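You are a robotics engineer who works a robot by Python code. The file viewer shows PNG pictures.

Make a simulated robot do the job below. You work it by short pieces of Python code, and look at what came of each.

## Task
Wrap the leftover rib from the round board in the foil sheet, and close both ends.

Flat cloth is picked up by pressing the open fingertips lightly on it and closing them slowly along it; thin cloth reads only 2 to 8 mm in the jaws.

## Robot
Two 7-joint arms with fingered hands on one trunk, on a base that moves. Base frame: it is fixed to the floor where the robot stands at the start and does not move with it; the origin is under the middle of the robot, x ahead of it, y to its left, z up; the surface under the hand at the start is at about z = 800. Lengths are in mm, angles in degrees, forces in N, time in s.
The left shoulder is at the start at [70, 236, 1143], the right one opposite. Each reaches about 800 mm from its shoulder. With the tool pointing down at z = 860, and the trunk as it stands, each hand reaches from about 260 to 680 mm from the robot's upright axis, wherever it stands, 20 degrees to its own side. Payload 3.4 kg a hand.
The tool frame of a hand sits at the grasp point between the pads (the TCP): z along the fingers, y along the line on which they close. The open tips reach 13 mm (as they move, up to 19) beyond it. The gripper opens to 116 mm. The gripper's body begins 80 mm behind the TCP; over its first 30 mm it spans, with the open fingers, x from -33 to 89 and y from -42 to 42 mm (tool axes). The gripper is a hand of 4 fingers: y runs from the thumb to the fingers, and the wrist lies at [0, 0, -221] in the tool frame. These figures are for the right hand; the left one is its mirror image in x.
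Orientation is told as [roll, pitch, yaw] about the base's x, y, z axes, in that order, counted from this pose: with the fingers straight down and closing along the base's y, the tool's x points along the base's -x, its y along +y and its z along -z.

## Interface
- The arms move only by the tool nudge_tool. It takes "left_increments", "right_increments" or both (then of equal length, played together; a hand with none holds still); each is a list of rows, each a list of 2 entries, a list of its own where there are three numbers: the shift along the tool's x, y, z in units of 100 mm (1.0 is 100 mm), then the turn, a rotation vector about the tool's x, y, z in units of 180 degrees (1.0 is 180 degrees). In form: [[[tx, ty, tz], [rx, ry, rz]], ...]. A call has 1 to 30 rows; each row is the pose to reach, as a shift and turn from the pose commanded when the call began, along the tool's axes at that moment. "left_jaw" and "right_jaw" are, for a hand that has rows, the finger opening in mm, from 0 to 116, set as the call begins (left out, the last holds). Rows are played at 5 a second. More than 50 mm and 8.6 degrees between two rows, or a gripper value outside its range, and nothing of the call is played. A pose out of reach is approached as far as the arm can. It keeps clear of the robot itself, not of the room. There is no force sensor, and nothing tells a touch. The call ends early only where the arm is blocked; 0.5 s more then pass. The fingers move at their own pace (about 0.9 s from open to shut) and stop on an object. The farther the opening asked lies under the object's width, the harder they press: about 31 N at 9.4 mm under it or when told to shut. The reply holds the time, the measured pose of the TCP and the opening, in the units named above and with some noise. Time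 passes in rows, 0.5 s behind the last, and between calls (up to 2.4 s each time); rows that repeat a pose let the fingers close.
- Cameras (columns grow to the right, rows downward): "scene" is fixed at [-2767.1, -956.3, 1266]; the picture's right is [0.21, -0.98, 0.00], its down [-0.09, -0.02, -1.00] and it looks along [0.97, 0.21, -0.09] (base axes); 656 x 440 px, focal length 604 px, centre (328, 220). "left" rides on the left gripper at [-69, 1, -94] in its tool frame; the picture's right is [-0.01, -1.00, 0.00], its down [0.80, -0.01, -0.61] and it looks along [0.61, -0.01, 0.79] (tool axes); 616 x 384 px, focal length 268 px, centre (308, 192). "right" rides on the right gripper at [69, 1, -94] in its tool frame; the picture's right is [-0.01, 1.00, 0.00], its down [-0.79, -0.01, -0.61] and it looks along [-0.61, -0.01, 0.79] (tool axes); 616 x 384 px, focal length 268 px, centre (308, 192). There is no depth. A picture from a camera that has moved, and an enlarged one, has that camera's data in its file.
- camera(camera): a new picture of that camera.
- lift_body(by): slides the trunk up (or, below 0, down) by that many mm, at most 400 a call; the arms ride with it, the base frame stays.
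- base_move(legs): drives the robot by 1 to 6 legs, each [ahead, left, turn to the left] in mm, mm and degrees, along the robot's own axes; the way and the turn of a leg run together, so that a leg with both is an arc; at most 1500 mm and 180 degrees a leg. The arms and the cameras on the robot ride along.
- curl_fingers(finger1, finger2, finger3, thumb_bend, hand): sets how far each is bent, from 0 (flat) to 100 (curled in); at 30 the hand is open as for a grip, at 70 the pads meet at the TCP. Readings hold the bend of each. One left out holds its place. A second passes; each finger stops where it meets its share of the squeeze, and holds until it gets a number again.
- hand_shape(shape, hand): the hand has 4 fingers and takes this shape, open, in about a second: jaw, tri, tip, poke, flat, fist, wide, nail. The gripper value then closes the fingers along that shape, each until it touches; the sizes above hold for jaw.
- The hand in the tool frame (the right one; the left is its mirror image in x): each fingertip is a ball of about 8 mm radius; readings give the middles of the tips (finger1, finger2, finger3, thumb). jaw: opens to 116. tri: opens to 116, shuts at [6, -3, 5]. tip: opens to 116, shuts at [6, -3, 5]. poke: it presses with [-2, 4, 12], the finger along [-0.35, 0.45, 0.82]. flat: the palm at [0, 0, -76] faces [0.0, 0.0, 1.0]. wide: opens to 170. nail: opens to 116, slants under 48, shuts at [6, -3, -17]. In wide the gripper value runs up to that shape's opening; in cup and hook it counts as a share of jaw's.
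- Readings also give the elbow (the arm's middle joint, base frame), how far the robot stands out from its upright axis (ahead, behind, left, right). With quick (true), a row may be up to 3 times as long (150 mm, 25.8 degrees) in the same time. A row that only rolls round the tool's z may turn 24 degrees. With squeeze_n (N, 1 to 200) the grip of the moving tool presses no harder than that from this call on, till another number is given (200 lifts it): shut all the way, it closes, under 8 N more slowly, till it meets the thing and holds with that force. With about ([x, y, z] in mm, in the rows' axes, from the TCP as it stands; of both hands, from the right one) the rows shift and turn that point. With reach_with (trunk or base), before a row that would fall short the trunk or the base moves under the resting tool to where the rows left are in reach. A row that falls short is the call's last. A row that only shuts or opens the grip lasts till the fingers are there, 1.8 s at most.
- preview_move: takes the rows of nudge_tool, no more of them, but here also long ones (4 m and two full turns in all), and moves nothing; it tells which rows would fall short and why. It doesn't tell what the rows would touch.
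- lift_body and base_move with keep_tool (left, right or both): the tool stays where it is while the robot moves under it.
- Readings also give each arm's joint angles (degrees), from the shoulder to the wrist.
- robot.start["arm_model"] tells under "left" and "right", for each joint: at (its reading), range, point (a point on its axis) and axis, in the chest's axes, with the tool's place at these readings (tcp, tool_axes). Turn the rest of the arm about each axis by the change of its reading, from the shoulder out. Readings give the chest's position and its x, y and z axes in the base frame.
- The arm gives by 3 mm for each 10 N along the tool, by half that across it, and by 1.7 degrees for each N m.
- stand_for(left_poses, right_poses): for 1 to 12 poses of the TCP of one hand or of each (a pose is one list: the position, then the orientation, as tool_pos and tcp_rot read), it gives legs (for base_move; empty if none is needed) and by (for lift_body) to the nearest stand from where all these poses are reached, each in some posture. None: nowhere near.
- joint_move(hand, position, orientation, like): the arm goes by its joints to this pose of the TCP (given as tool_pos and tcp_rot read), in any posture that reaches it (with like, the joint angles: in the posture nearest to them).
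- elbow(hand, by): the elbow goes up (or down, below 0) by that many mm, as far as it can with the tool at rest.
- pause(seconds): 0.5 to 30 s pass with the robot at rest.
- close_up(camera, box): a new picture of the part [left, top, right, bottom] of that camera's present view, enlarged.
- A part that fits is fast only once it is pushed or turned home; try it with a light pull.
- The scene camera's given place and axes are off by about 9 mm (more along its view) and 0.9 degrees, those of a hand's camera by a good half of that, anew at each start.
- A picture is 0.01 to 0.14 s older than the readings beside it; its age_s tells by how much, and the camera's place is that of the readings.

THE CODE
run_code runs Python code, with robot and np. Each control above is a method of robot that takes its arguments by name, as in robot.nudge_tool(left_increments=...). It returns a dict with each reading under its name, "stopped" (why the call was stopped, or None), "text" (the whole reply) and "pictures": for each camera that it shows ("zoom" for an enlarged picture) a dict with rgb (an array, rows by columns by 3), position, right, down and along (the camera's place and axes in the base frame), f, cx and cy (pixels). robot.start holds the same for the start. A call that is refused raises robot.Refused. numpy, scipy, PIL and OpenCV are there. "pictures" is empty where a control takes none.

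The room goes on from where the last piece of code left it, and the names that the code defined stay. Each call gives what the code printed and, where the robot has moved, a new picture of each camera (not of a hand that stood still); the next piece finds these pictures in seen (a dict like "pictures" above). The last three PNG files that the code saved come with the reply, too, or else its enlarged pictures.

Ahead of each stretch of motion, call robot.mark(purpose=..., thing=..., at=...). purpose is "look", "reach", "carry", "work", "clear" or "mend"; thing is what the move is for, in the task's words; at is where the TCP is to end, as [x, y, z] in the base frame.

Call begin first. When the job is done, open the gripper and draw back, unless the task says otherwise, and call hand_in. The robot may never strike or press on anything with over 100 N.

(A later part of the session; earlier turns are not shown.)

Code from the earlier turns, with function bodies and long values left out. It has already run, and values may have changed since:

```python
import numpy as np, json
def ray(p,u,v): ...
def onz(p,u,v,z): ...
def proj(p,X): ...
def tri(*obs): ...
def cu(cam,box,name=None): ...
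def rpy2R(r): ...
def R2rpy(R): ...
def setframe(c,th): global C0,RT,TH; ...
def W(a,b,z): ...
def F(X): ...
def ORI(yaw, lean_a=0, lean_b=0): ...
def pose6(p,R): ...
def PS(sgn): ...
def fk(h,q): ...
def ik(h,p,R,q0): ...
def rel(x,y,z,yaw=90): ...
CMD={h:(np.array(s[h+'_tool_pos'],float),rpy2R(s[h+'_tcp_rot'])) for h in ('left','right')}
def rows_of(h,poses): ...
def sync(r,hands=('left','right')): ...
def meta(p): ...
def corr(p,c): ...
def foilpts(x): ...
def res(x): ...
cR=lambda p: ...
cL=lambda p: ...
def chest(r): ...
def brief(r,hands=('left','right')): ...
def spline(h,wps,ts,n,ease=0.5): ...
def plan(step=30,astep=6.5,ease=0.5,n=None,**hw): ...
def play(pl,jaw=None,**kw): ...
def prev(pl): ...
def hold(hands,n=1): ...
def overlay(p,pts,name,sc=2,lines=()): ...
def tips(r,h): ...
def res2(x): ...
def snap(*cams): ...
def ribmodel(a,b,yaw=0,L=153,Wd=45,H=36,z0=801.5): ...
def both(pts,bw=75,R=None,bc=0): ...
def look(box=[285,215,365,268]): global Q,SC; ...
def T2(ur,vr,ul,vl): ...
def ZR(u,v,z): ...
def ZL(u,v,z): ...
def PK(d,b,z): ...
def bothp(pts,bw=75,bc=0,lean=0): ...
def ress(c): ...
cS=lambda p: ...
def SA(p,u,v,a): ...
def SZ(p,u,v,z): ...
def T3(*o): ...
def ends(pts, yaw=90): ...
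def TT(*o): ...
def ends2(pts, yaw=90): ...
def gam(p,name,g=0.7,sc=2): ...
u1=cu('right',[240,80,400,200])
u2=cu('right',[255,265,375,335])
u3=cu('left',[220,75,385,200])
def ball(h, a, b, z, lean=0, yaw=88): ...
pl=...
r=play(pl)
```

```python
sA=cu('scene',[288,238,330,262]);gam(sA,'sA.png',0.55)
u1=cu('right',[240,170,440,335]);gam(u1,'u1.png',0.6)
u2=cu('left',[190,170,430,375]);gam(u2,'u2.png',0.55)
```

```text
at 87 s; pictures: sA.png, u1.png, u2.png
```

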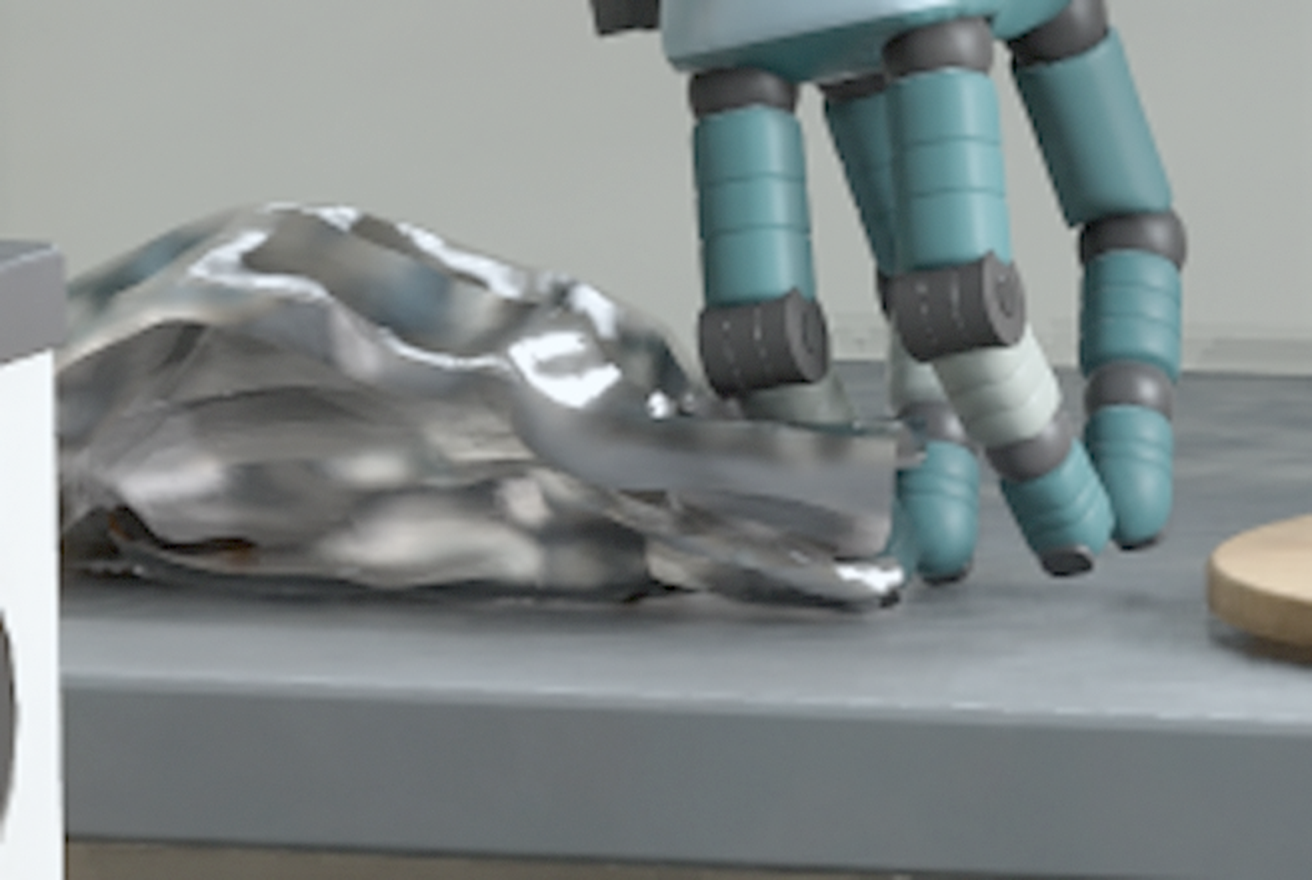

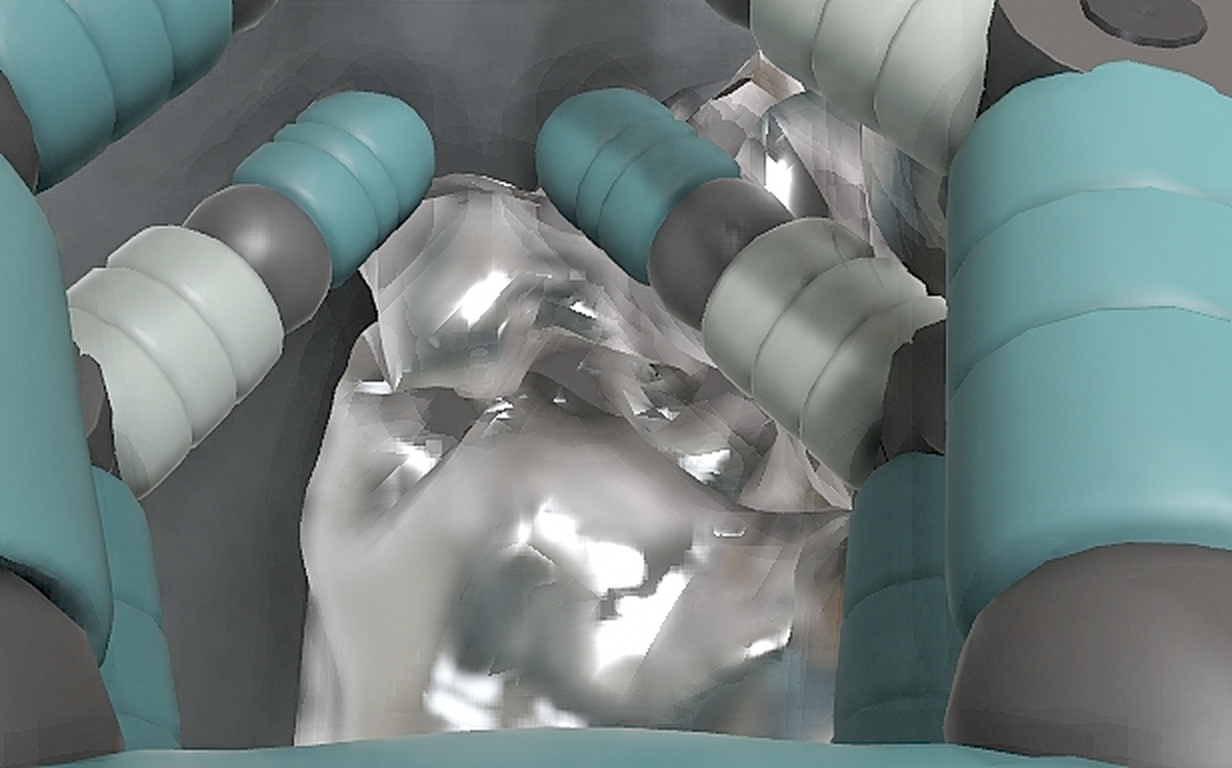

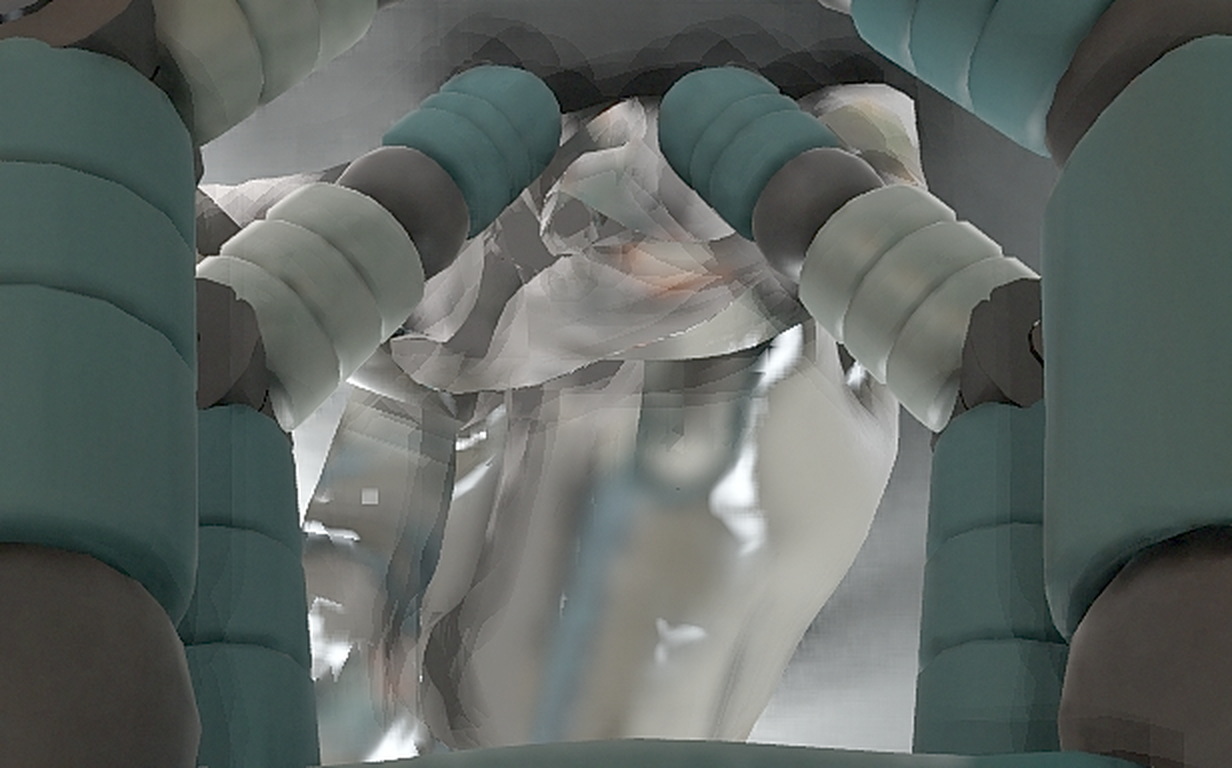

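```python
pl=plan(step=7,astep=3,ease=0.3,
  right=[ball('right',-96,-96,810,8),ball('right',-96,-93,824,3),ball('right',-96,-90,840,0)],
  left=[ball('left',-92,100,812,0),ball('left',-92,97,825,0),ball('left',-92,93,840,0)])
r=play(pl);brief(r);look([280,225,350,265])
print(np.array([F(t) for t in np.r_[tips(r,'left'),tips(r,'right')]]))
```

```text
t 89.2 stopped None
left base [444.  -13.3 845. ] foil [-92.7 112.3 845. ] rot [0.0, 0.1, 81.1] w 11.5 err [-1.3  0.5  0. ] 
   bend [66.0, 66.0, 66.0, 66.0] tips [[-18.4, 13.9, 5.5], [18.7, 14.0, 4.5], [19.0, -13.5, 4.5], [-18.2, -14.0, 5.2]] 
   q [91.9, 43.6, -107.6, 132.0, -100.1, 77.1, 87.8] elbow [448.0, 282.7, 1140.1]
right base [ 412.8 -233.9  843.6] foil [ -96.  -110.4  843.6] rot [0.2, -0.1, 80.8] w 12.4 err [ 0.5 -1.5 -1.4] 
   bend [66.0, 66.0, 66.0, 66.0] tips [[19.2, 14.2, 5.6], [-18.7, 14.0, 5.2], [-19.3, -13.6, 4.4], [18.6, -13.7, 5.0]] 
   q [82.9, 45.3, -99.4, 132.4, -103.5, 82.7, 90.0] elbow [333.6, -527.1, 1108.4]
[[-106.   131.1  839.5]
 [-107.2   94.   840.5]
 [ -79.8   92.9  840.5]
 [ -78.2  130.1  839.8]
 [-110.8 -129.1  838. ]
 [-109.3  -91.3  838.5]
 [ -81.7  -91.6  839.2]
 [ -82.9 -129.5  838.5]]
at 89 s; pictures: scene, right, left, right.png, left.png, s.png
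```

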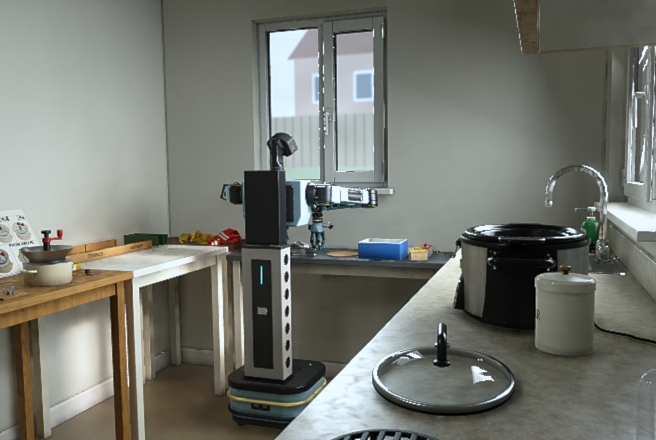

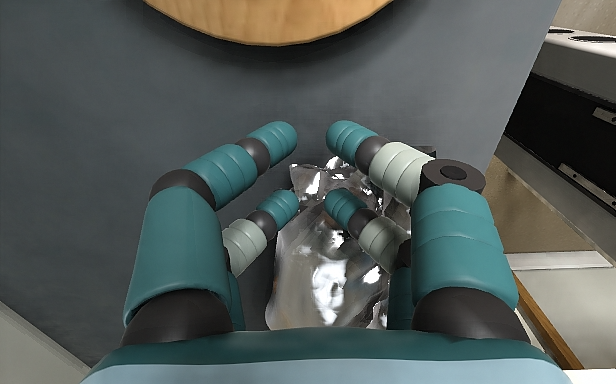

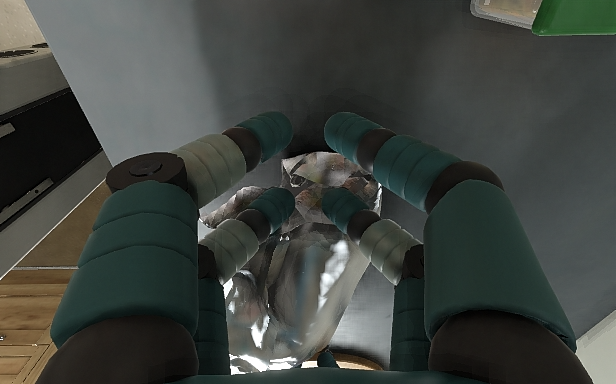

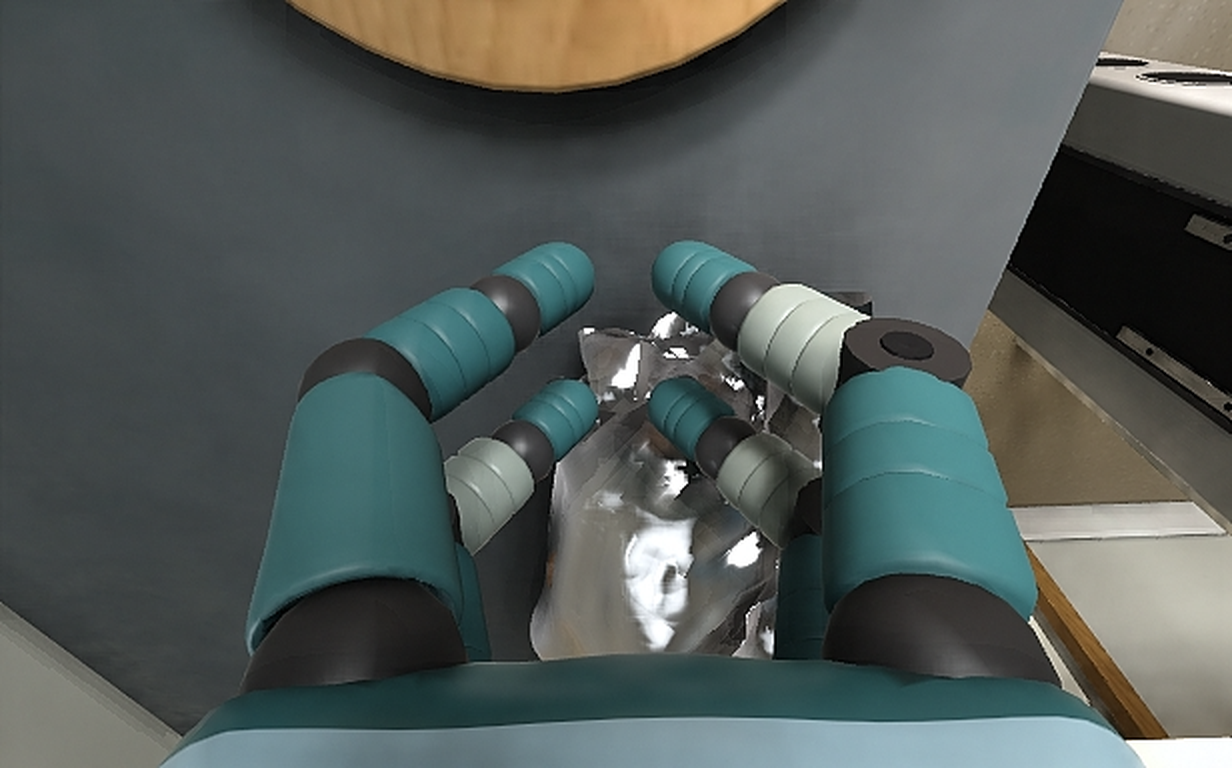

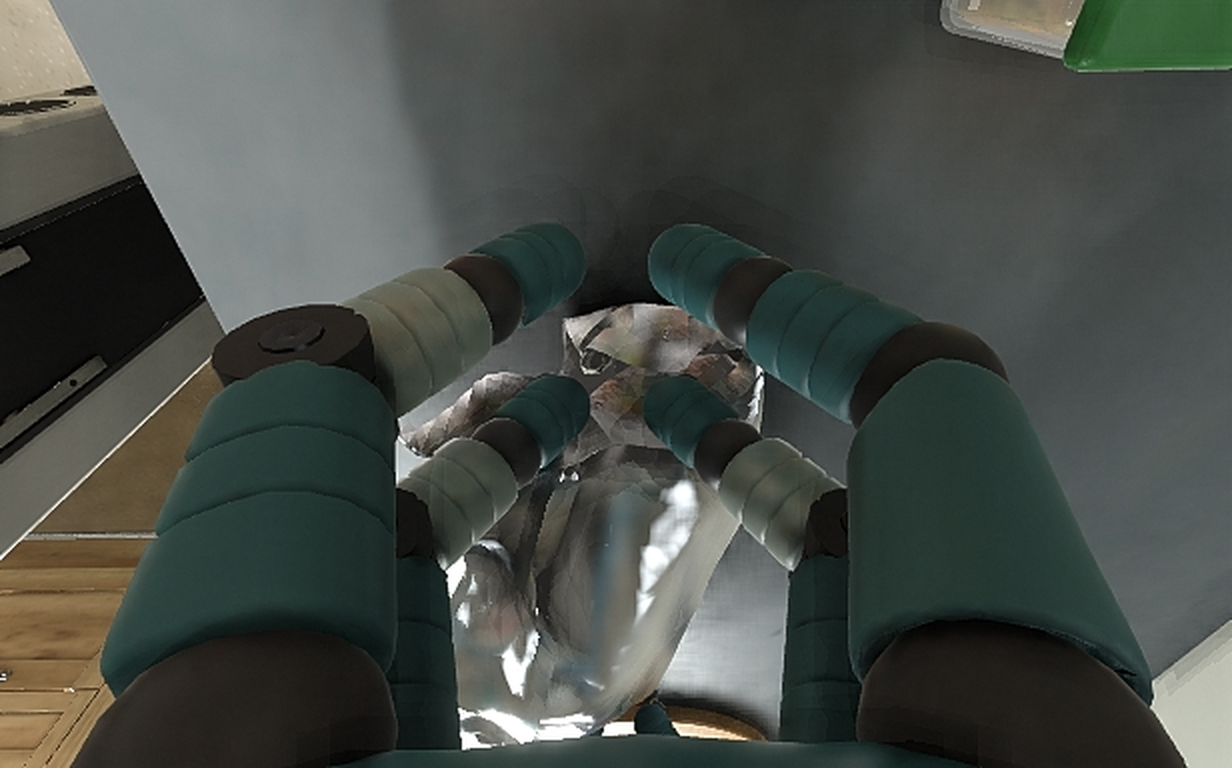

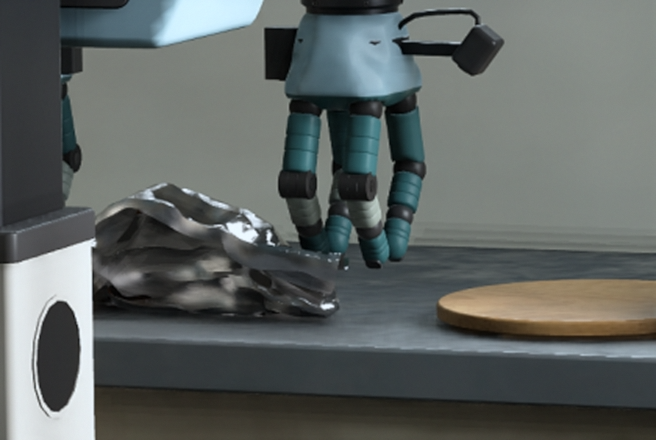

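```python
robot.mark(purpose='work',thing='press the arched outer flap down round the rib',at=W(-88,-8,818).tolist())
Y88=ORI(88)
r=play(plan(step=20,ease=0.3,right=[(W(-96,-114,880),Y88)]))
pl=plan(step=20,ease=0.3,right=[(W(-96,-95,908),Y88),(W(-96,-50,918),Y88)])
print(prev(pl))
r=play(pl,jaw=96);brief(r);look([280,225,350,265])
```

```text
every row is in reach
right fingertips at the last pose, as now bent (base frame): [[403.0, -190.0, 913.0], [409.0, -153.0, 913.0], [437.0, -157.0, 914.0], [431.0, -195.0, 913.0]]
t 91.5 stopped None
left base [444.4 -12.8 844.9] foil [-92.4 112.9 844.9] rot [0.0, 0.1, 81.1] w 11.5 err [-0.9  1.  -0.1] 
   bend [66.0, 66.0, 66.0, 66.0] tips [[-18.4, 13.9, 5.5], [18.7, 14.0, 4.5], [19.0, -13.5, 4.5], [-18.2, -14.0, 5.2]] 
   q [92.0, 43.6, -107.5, 132.0, -99.9, 77.2, 87.9] elbow [448.5, 280.4, 1142.0]
right base [ 419.4 -172.7  917.5] foil [-97.1 -48.9 917.5] rot [0.1, 0.1, 80.9] w 95.5 err [-0.9  1.2 -0.5] 
   bend [37.0, 37.0, 37.0, 37.0] tips [[19.4, 55.5, 5.0], [-18.0, 56.1, 4.8], [-18.8, -56.3, 5.7], [19.4, -56.1, 4.5]] 
   q [91.2, 31.8, -91.3, 127.5, -89.6, 88.9, 97.4] elbow [377.2, -478.0, 1143.2]
at 92 s; pictures: scene, right, right.png, left.png, s.png
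```

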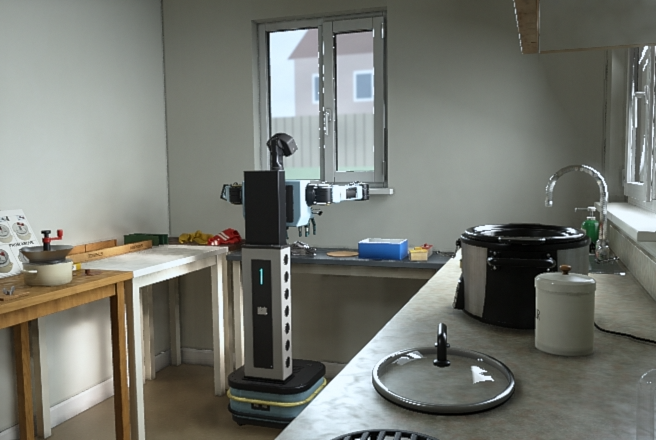

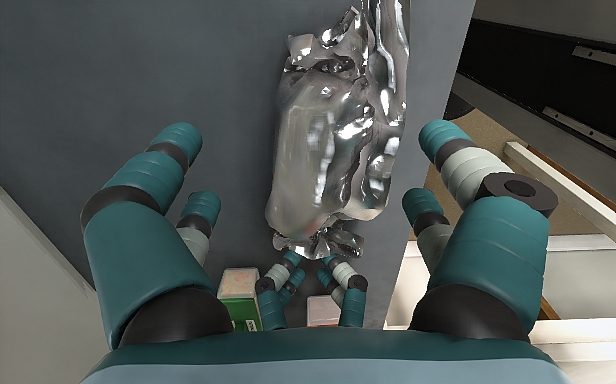

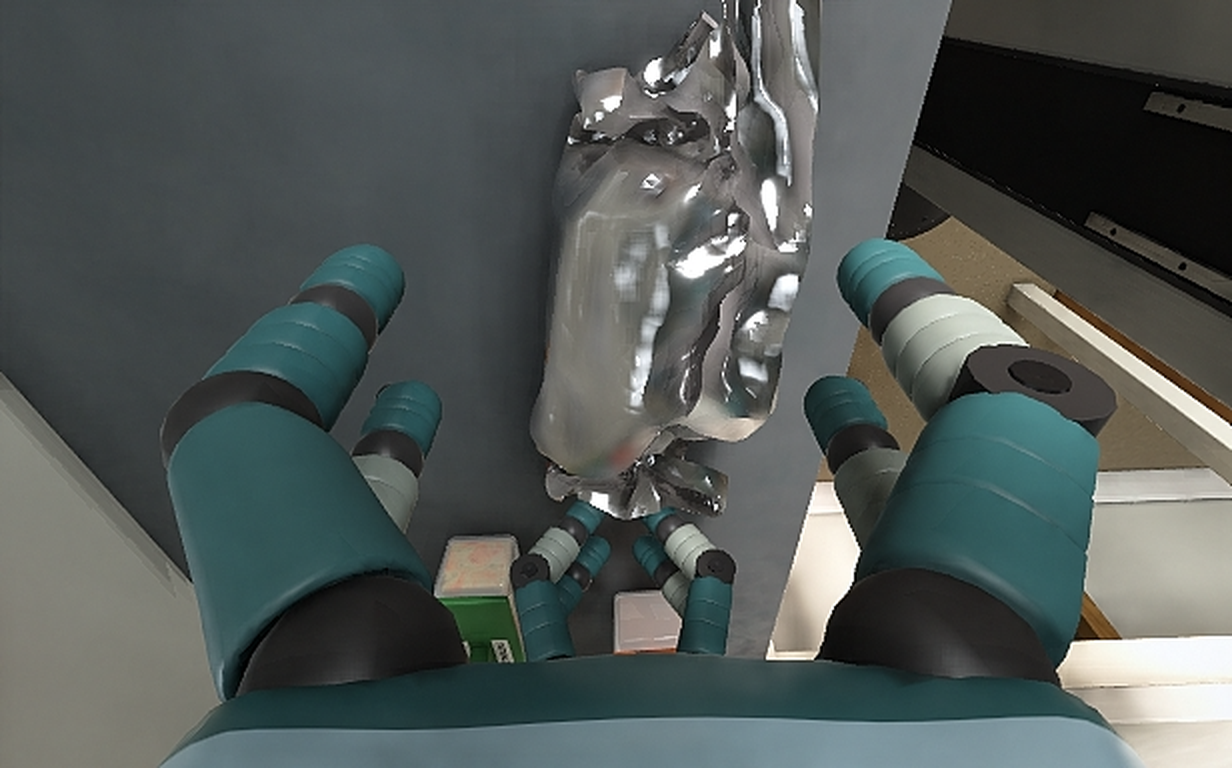

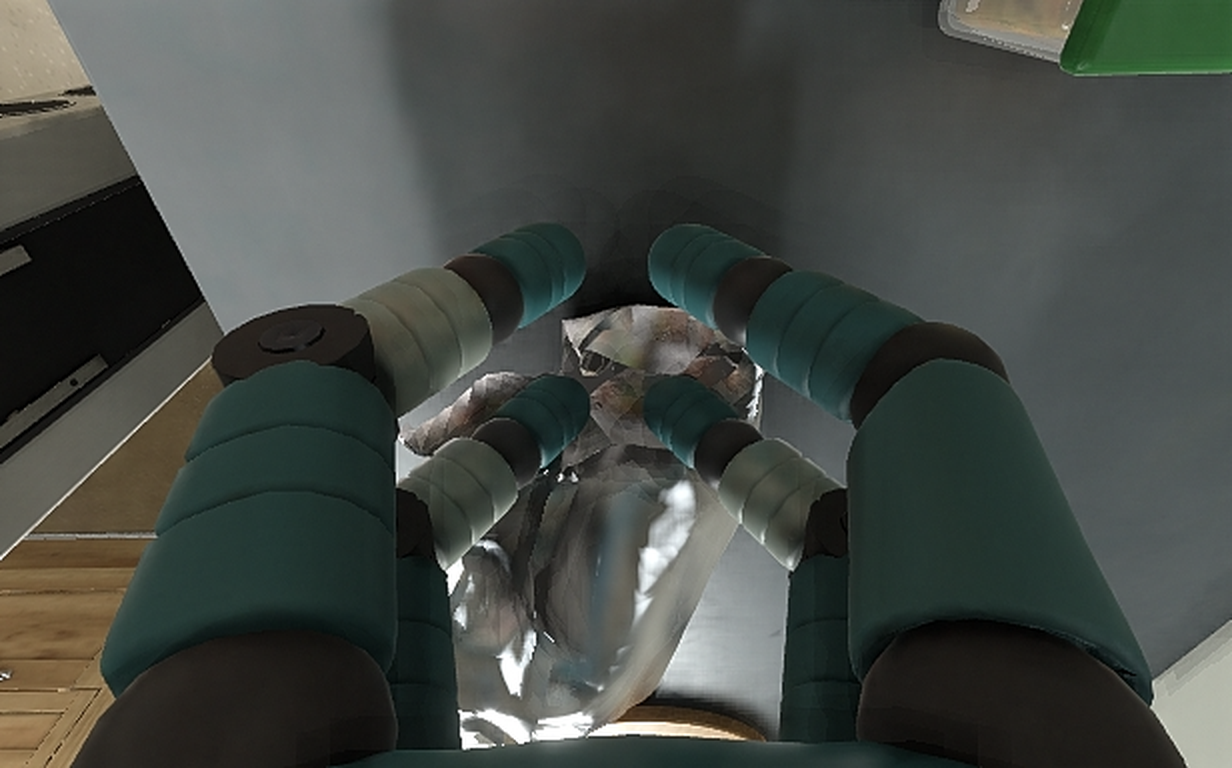

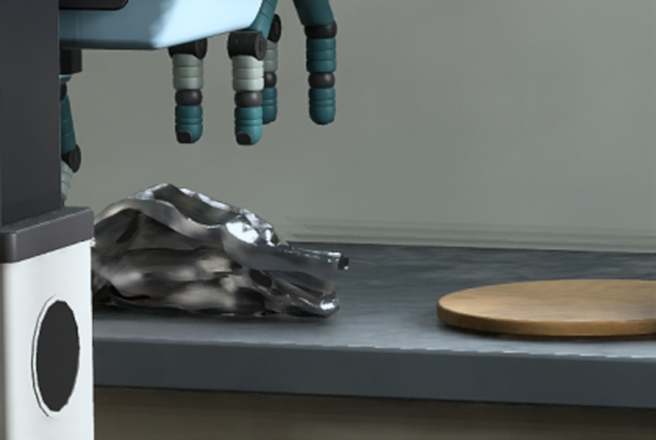

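```python
for z in (815,845,875):
    print(z,'near',[ZR(u,v,z) for u,v in [(820,5),(812,220),(782,350),(770,415),(745,438)]],'far',[ZR(u,v,z) for u,v in [(580,70),(555,200),(545,370),(532,430),(548,485)]])
print('arch',[T3(('r',u,v),('s',us,vs)) for u,v,us,vs in [(690,405,162,184),(770,415,133,200),(706,13,335,305)]])
u1=cu('right',[255,0,425,120]);gam(u1,'u1.png',0.7)
u2=cu('right',[250,170,410,275]);gam(u2,'u2.png',0.7)
```

```text
815 near [array([-161.8, -113. ,  815. ]), array([-172.3,  -43.9,  815. ]), array([-170.1,   17.2,  815. ]), array([-170.2,   56.7,  815. ]), array([-159.3,   72.1,  815. ])] far [array([-85.5, -98. , 815. ]), array([-72.9, -55.5, 815. ]), array([-60. ,  23.7, 815. ]), array([-49.1,  61.2, 815. ]), array([-52.6, 103. , 815. ])]
845 near [array([-152. , -114.5,  845. ]), array([-161. ,  -55.5,  845. ]), array([-159.1,   -3.4,  845. ]), array([-159.2,   30.3,  845. ]), array([-149.9,   43.4,  845. ])] far [array([ -86.9, -101.7,  845. ]), array([-76.1, -65.4, 845. ]), array([-65.2,   2.1, 845. ]), array([-55.8,  34.1, 845. ]), array([-58.9,  69.8, 845. ])]
875 near [array([-142.2, -116. ,  875. ]), array([-149.6,  -67.2,  875. ]), array([-148.1,  -24.1,  875. ]), array([-148.1,    3.8,  875. ]), array([-140.4,   14.7,  875. ])] far [array([ -88.3, -105.4,  875. ]), array([-79.4, -75.4, 875. ]), array([-70.3, -19.5, 875. ]), array([-62.6,   7. , 875. ]), array([-65.1,  36.5, 875. ])]
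arch [(array([-119.7,   -0.5,  875.2]), array([1.5, 1.5])), (array([-149.6,    7.2,  870.5]), array([0.4, 0.4])), (array([-127.7, -110. ,  809.3]), array([1.9, 1.9]))]
at 92 s; pictures: u1.png, u2.png
```

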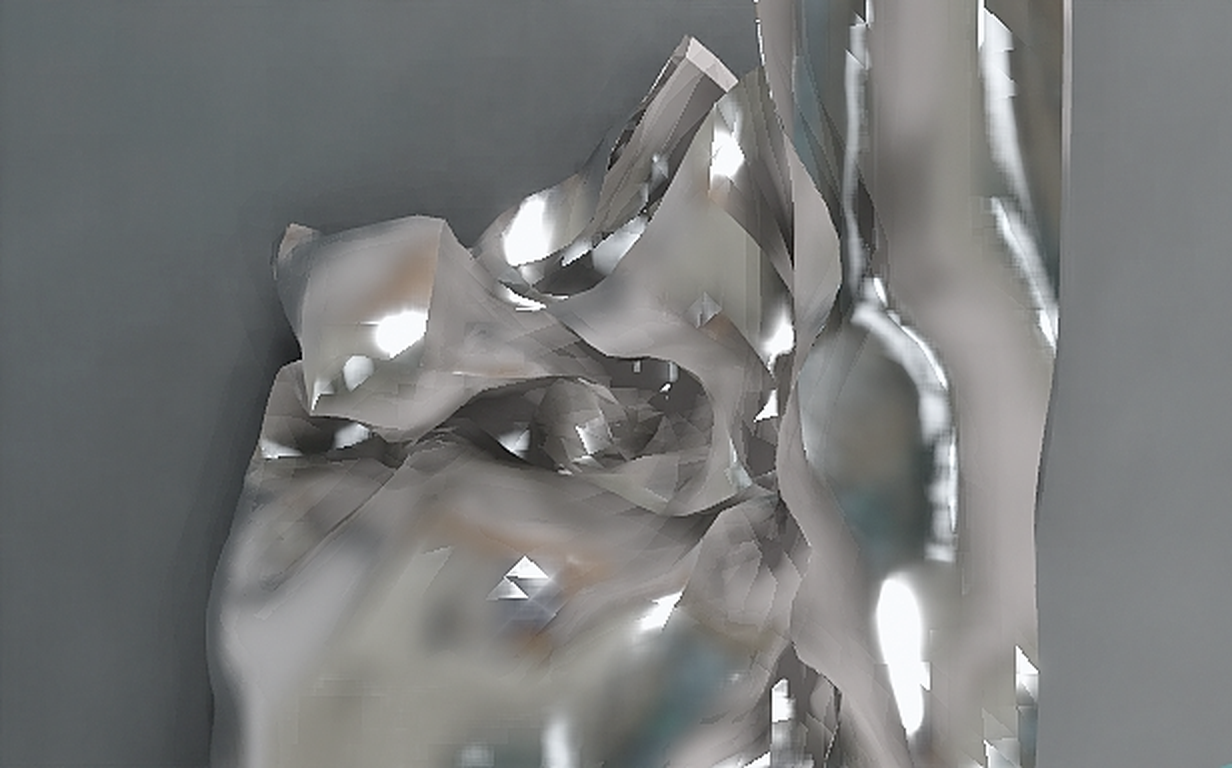

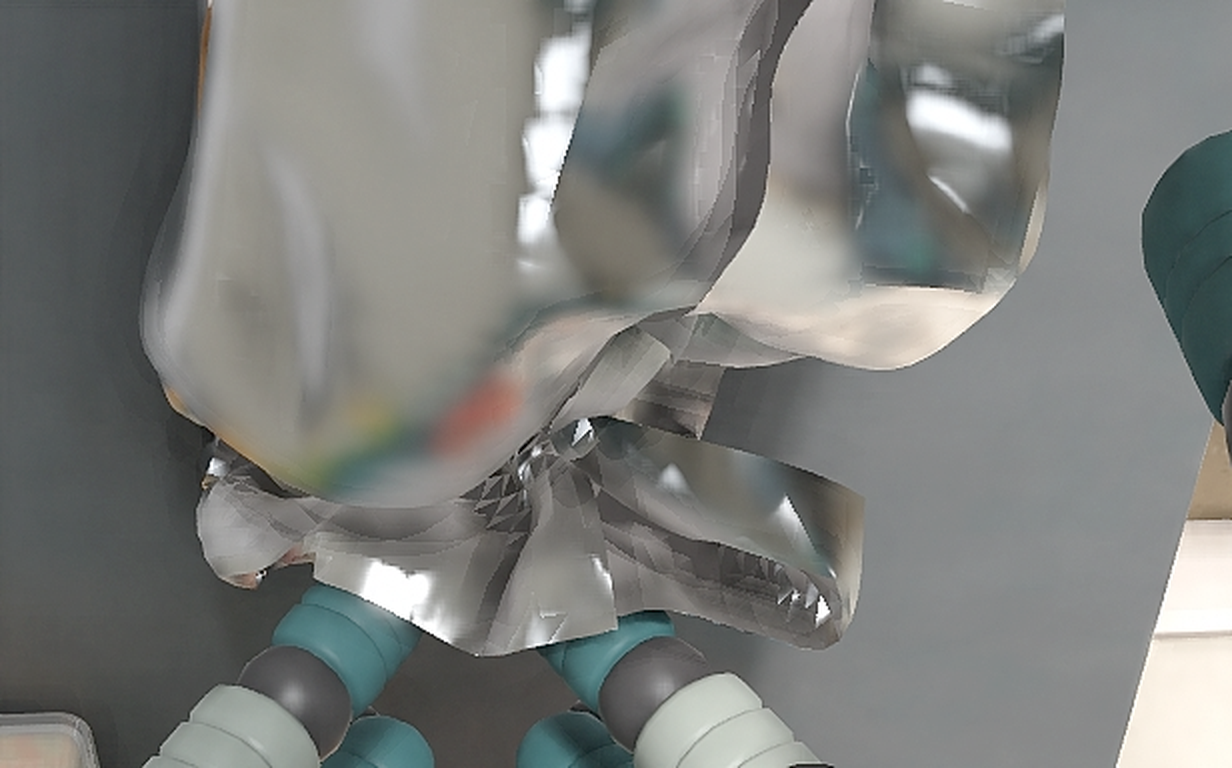

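```python
Y83=ORI(83)
pl=plan(step=12,ease=0.3,right=[(W(-84,-18,908),ORI(85)),(W(-81,-6,893),Y83),(W(-87,-5,872),Y83),(W(-91,-5,852),Y83),(W(-88,-5,833),Y83),(W(-79,-6,818),Y83)])
print(len(pl['right']),prev(pl))
r=play(pl);brief(r);look([280,225,350,265])
```

```text
12 every row is in reach
right fingertips at the last pose, as now bent (base frame): [[384.0, -137.0, 813.0], [393.0, -100.0, 813.0], [502.0, -128.0, 813.0], [492.0, -165.0, 813.0]]
t 94.4 stopped None
left base [444.3 -13.  844.9] foil [-92.4 112.7 844.9] rot [0.0, 0.1, 81.1] w 11.5 err [-1.   0.8 -0.1] 
   bend [66.0, 66.0, 66.0, 66.0] tips [[-18.4, 13.9, 5.5], [18.7, 14.0, 4.5], [19.0, -13.5, 4.5], [-18.2, -14.0, 5.2]] 
   q [92.0, 43.6, -107.4, 132.0, -99.9, 77.2, 87.8] elbow [448.5, 280.4, 1142.0]
right base [ 443.5 -132.8  816.8] foil [-78.2  -6.3 816.8] rot [0.2, 0.3, 75.9] w 95.6 err [ 0.8 -0.4 -1.2] 
   bend [37.0, 37.0, 37.0, 37.0] tips [[19.4, 55.5, 5.0], [-19.2, 56.1, 4.1], [-18.8, -56.3, 5.7], [19.4, -56.1, 4.5]] 
   q [81.8, 20.8, -101.3, 114.0, -102.8, 80.5, 101.7] elbow [400.2, -431.0, 1097.3]
at 94 s; pictures: scene, right, right.png, left.png, s.png
```

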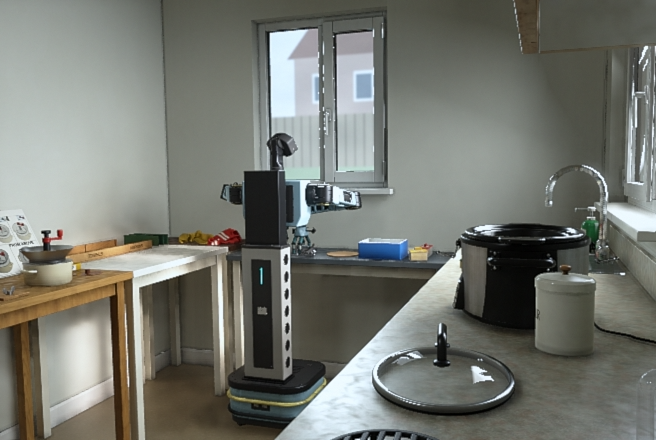

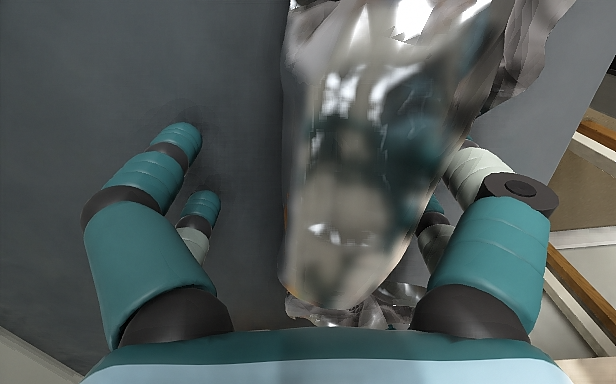

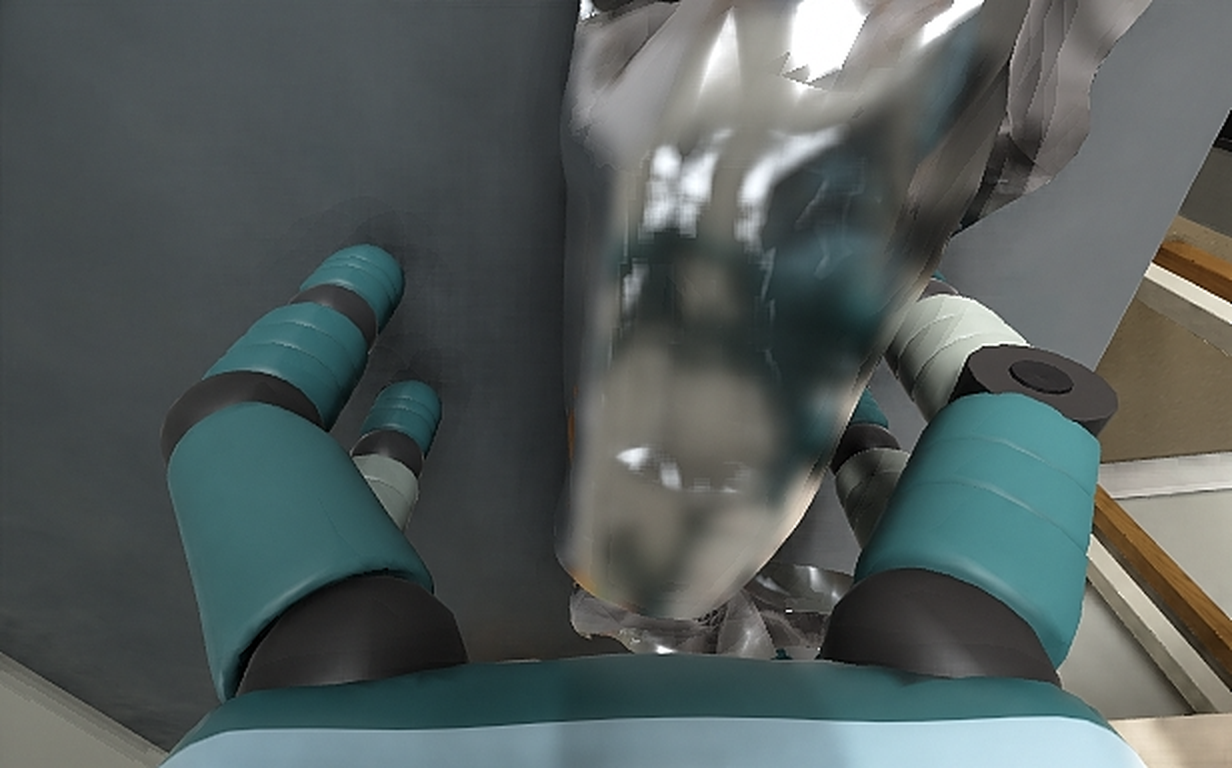

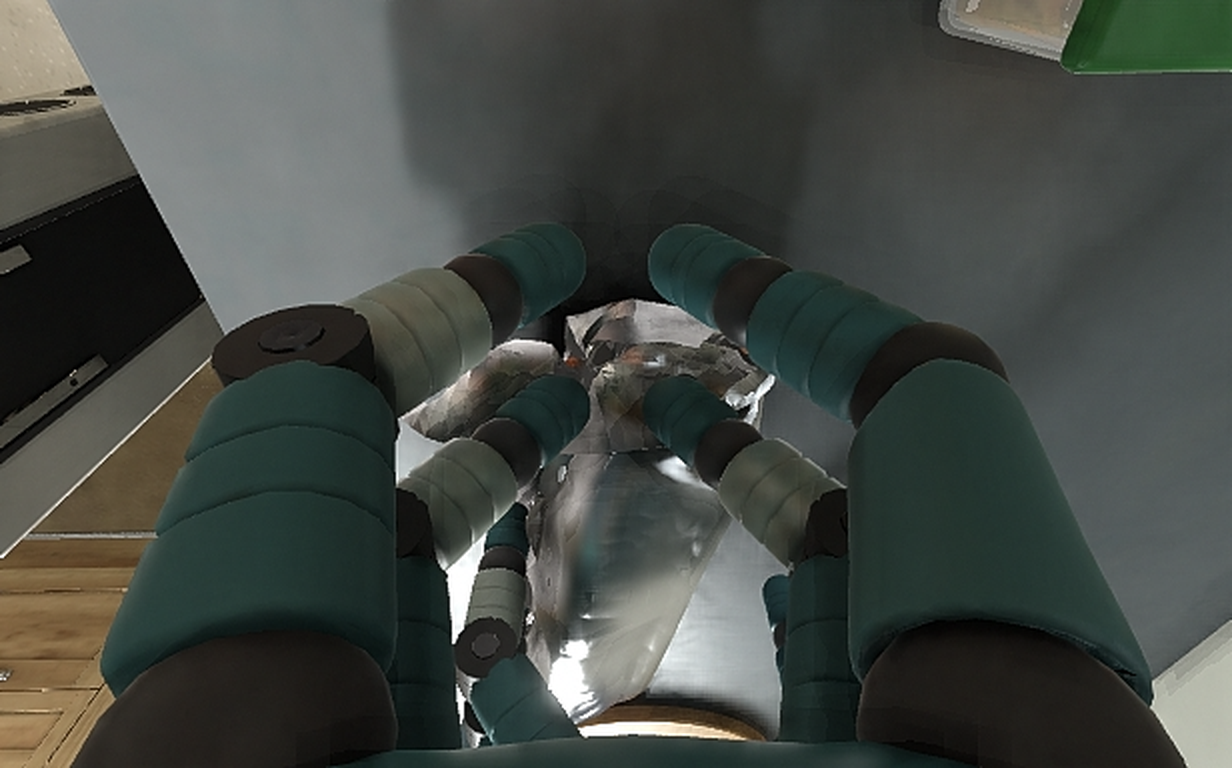

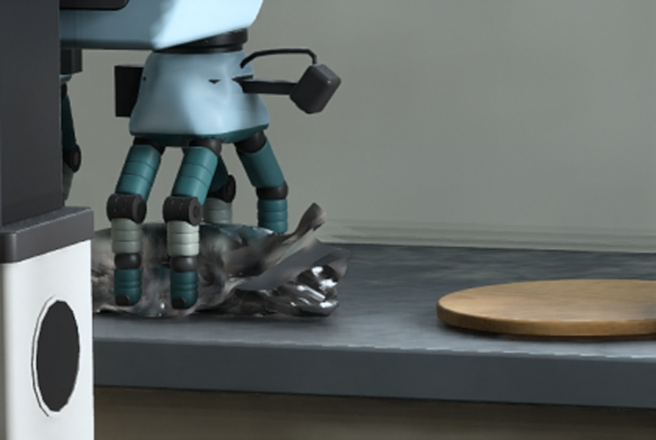

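```python
robot.mark(purpose='work',thing='crimp the left end of the foil shut',at=W(-86,116,824).tolist())
pl=plan(n=5,ease=0.3,right=[(W(-91,-5,821),Y83)],left=[(W(-95,119,882),ORI(86))])
r=play(pl,jaw={'right':42},squeeze_n=6);brief(r)
pl=plan(step=16,ease=0.3,left=[(W(-100,121,880),Y83),(W(-100,120,826),Y83)])
pl['left']=[CMD['left']]*2+pl['left']
r=play(pl,jaw=110);brief(r);look([280,225,350,265])
```

```text
t 95.9 stopped None
left base [441.2  -7.  881. ] foil [-96.3 118.2 881. ] rot [0.2, 0.3, 78.9] w 11.5 err [-1.3 -0.6 -1. ] 
   bend [66.0, 66.0, 66.0, 66.0] tips [[-18.4, 13.9, 5.5], [18.7, 14.0, 4.5], [19.0, -13.5, 4.5], [-18.2, -14.0, 5.2]] 
   q [95.8, 46.6, -103.4, 135.2, -93.7, 80.6, 84.8] elbow [439.0, 294.3, 1153.3]
right base [ 430.4 -131.2  819.9] foil [-91.4  -6.3 819.9] rot [0.1, 0.3, 75.9] w 43.4 err [-0.6 -1.3 -1.1] 
   bend [55.0, 56.0, 54.0, 55.0] tips [[19.0, 30.3, 4.9], [-19.1, 29.1, 5.7], [-18.9, -31.1, 4.7], [19.3, -28.6, 3.2]] 
   q [81.8, 20.6, -101.3, 116.2, -103.3, 81.0, 104.0] elbow [400.6, -429.5, 1096.3]
t 98.4 stopped None
left base [435.4  -3.9 826.9] foil [-102.4  120.6  826.9] rot [0.0, 0.1, 75.9] w 109.7 err [-2.3  0.9  0.9] 
   bend [32.0, 32.0, 32.0, 32.0] tips [[-19.6, 62.8, 4.9], [19.3, 62.6, 5.2], [18.6, -62.9, 5.0], [-17.7, -63.5, 4.9]] 
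   q [90.8, 45.1, -110.8, 133.7, -104.0, 75.1, 83.6] elbow [442.3, 289.6, 1132.3]
right base [ 430.3 -131.1  820. ] foil [-91.5  -6.3 820. ] rot [0.1, 0.4, 75.9] w 43.8 err [-0.7 -1.2 -1. ] 
   bend [54.0, 55.0, 55.0, 55.0] tips [[18.7, 31.7, 5.5], [-19.1, 29.3, 3.9], [-18.9, -31.1, 4.7], [19.3, -28.6, 3.2]] 
   q [81.7, 20.6, -101.4, 116.2, -103.3, 81.0, 104.0] elbow [400.6, -429.5, 1096.3]
at 99 s; pictures: scene, right, left, right.png, left.png, s.png
```

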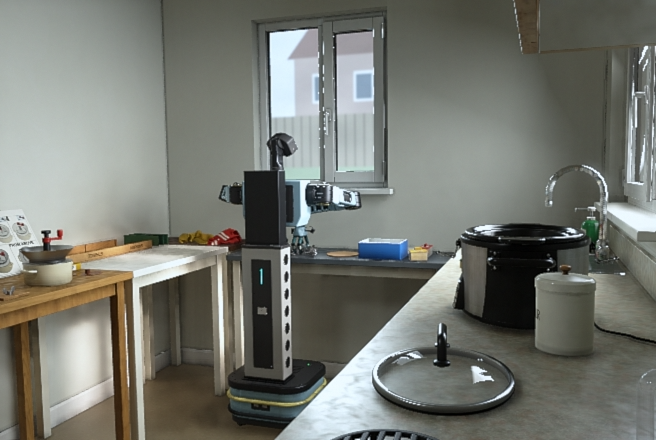

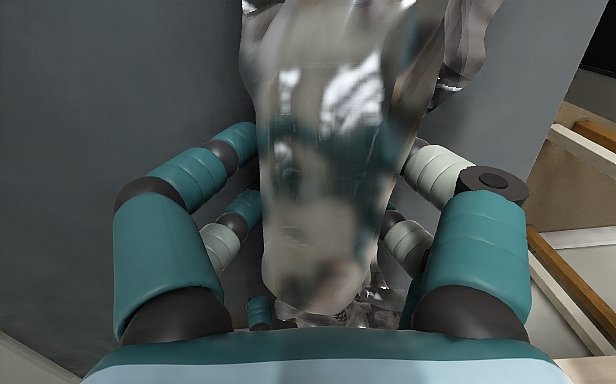

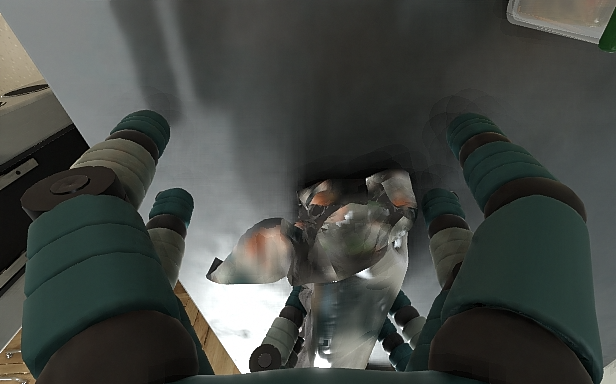

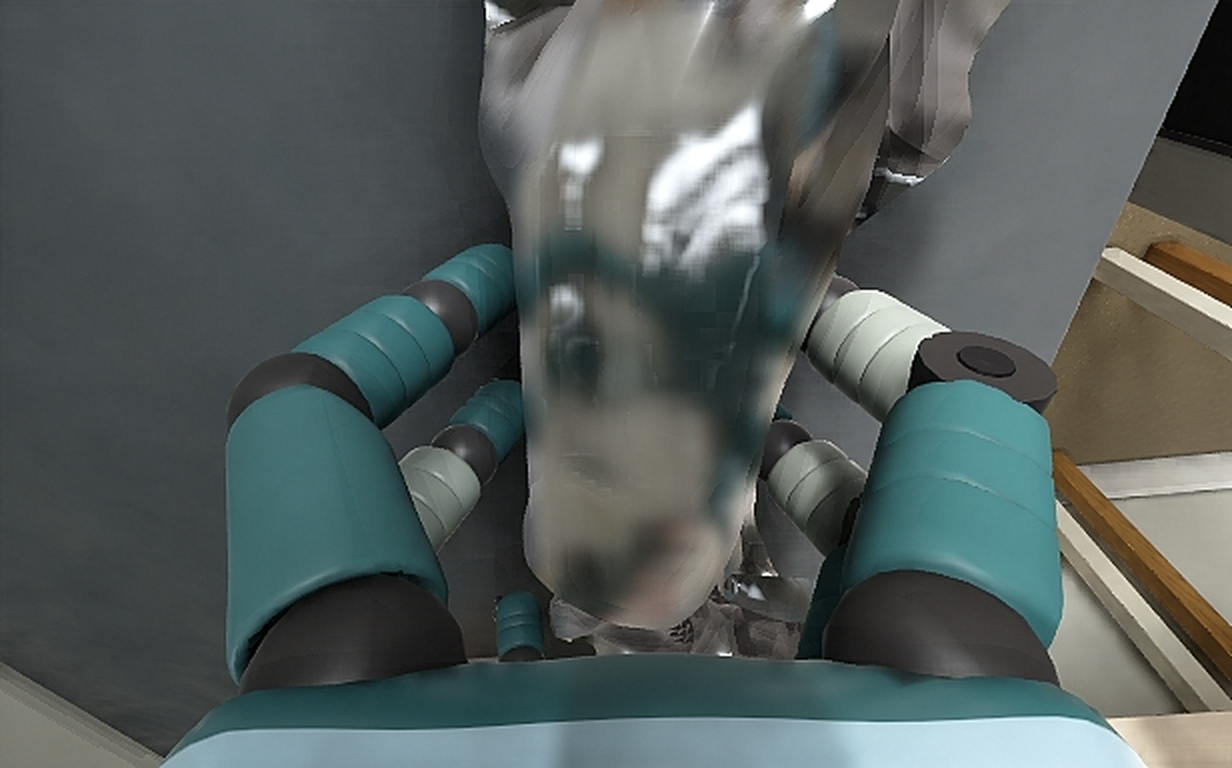

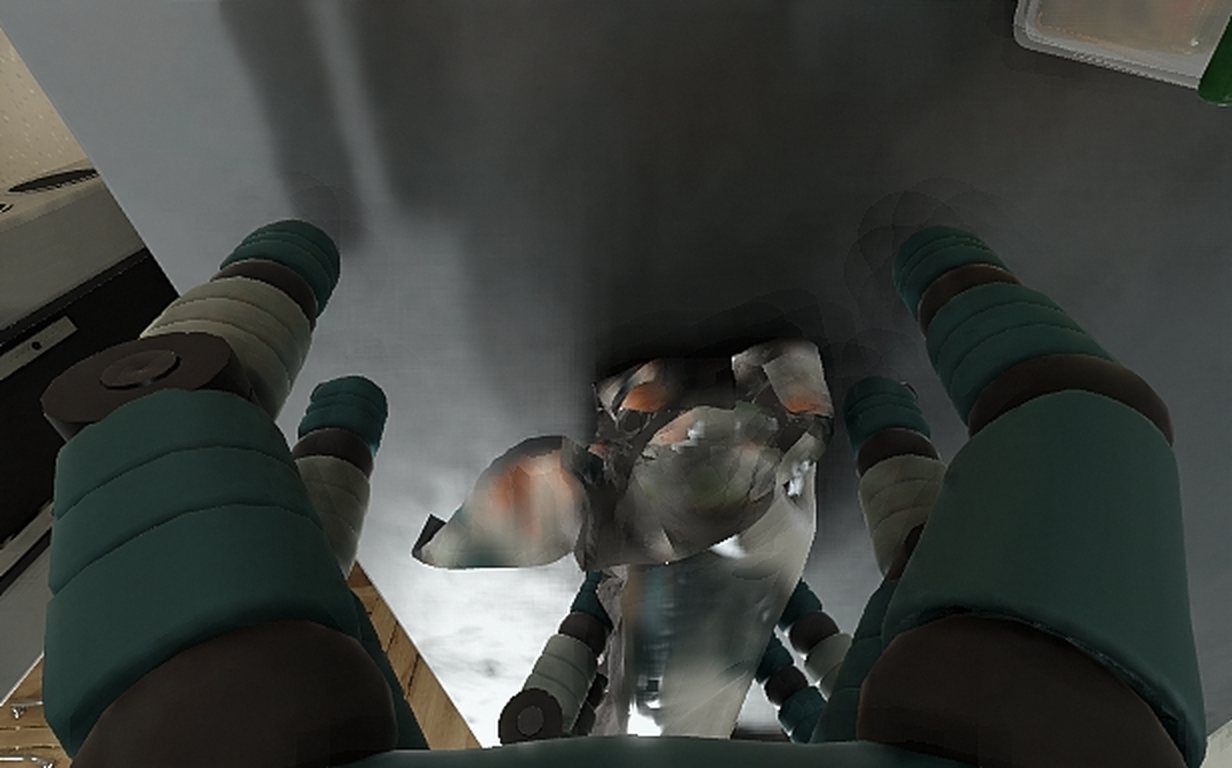

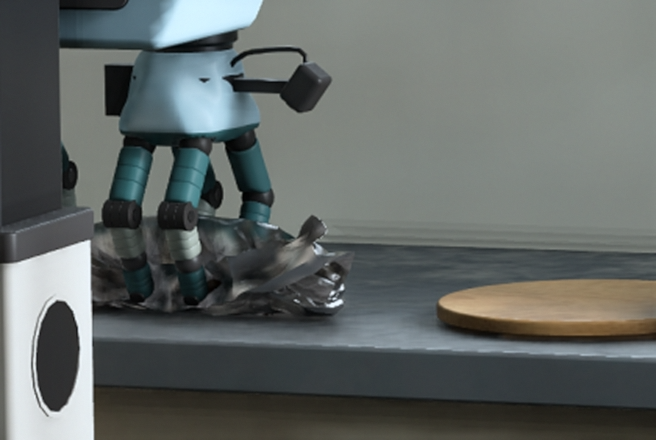

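```python
u1=cu('left',[195,155,435,305]);gam(u1,'u1.png',0.55)
for z in (810,830,850):
    print(z,[ZL(u,v,z) for u,v in [(415,555),(550,437),(585,568),(597,385),(680,360),(810,340),(832,420),(700,555)]])
print(np.array([F(t) for t in tips(r,'left')]))
```

```text
810 [array([-183.1,   33.7,  810. ]), array([-127.3,   82.6,  810. ]), array([-126.4,   18.4,  810. ]), array([-111.8,   99.4,  810. ]), array([-89.9, 104.8, 810. ]), array([-57.7, 107.1, 810. ]), array([-48.5,  79.4, 810. ]), array([-85.7,  20.8, 810. ])]
830 [array([-168. ,   60.9,  830. ]), array([-122.3,  100.9,  830. ]), array([-121.6,   48.4,  830. ]), array([-109.6,  114.7,  830. ]), array([-91.7, 119.2, 830. ]), array([-65.3, 121.1, 830. ]), array([-57.7,  98.4, 830. ]), array([-88.2,  50.3, 830. ])]
850 [array([-153. ,   88.1,  850. ]), array([-117.4,  119.3,  850. ]), array([-116.8,   78.3,  850. ]), array([-107.4,  130.1,  850. ]), array([-93.5, 133.6, 850. ]), array([-72.9, 135. , 850. ]), array([-67. , 117.3, 850. ]), array([-90.8,  79.9, 850. ])]
[[-162.4  147.6  822. ]
 [-166.9  108.9  821.7]
 [ -42.2   94.6  821.9]
 [ -37.2  130.5  822. ]]
at 102 s; pictures: u1.png
```

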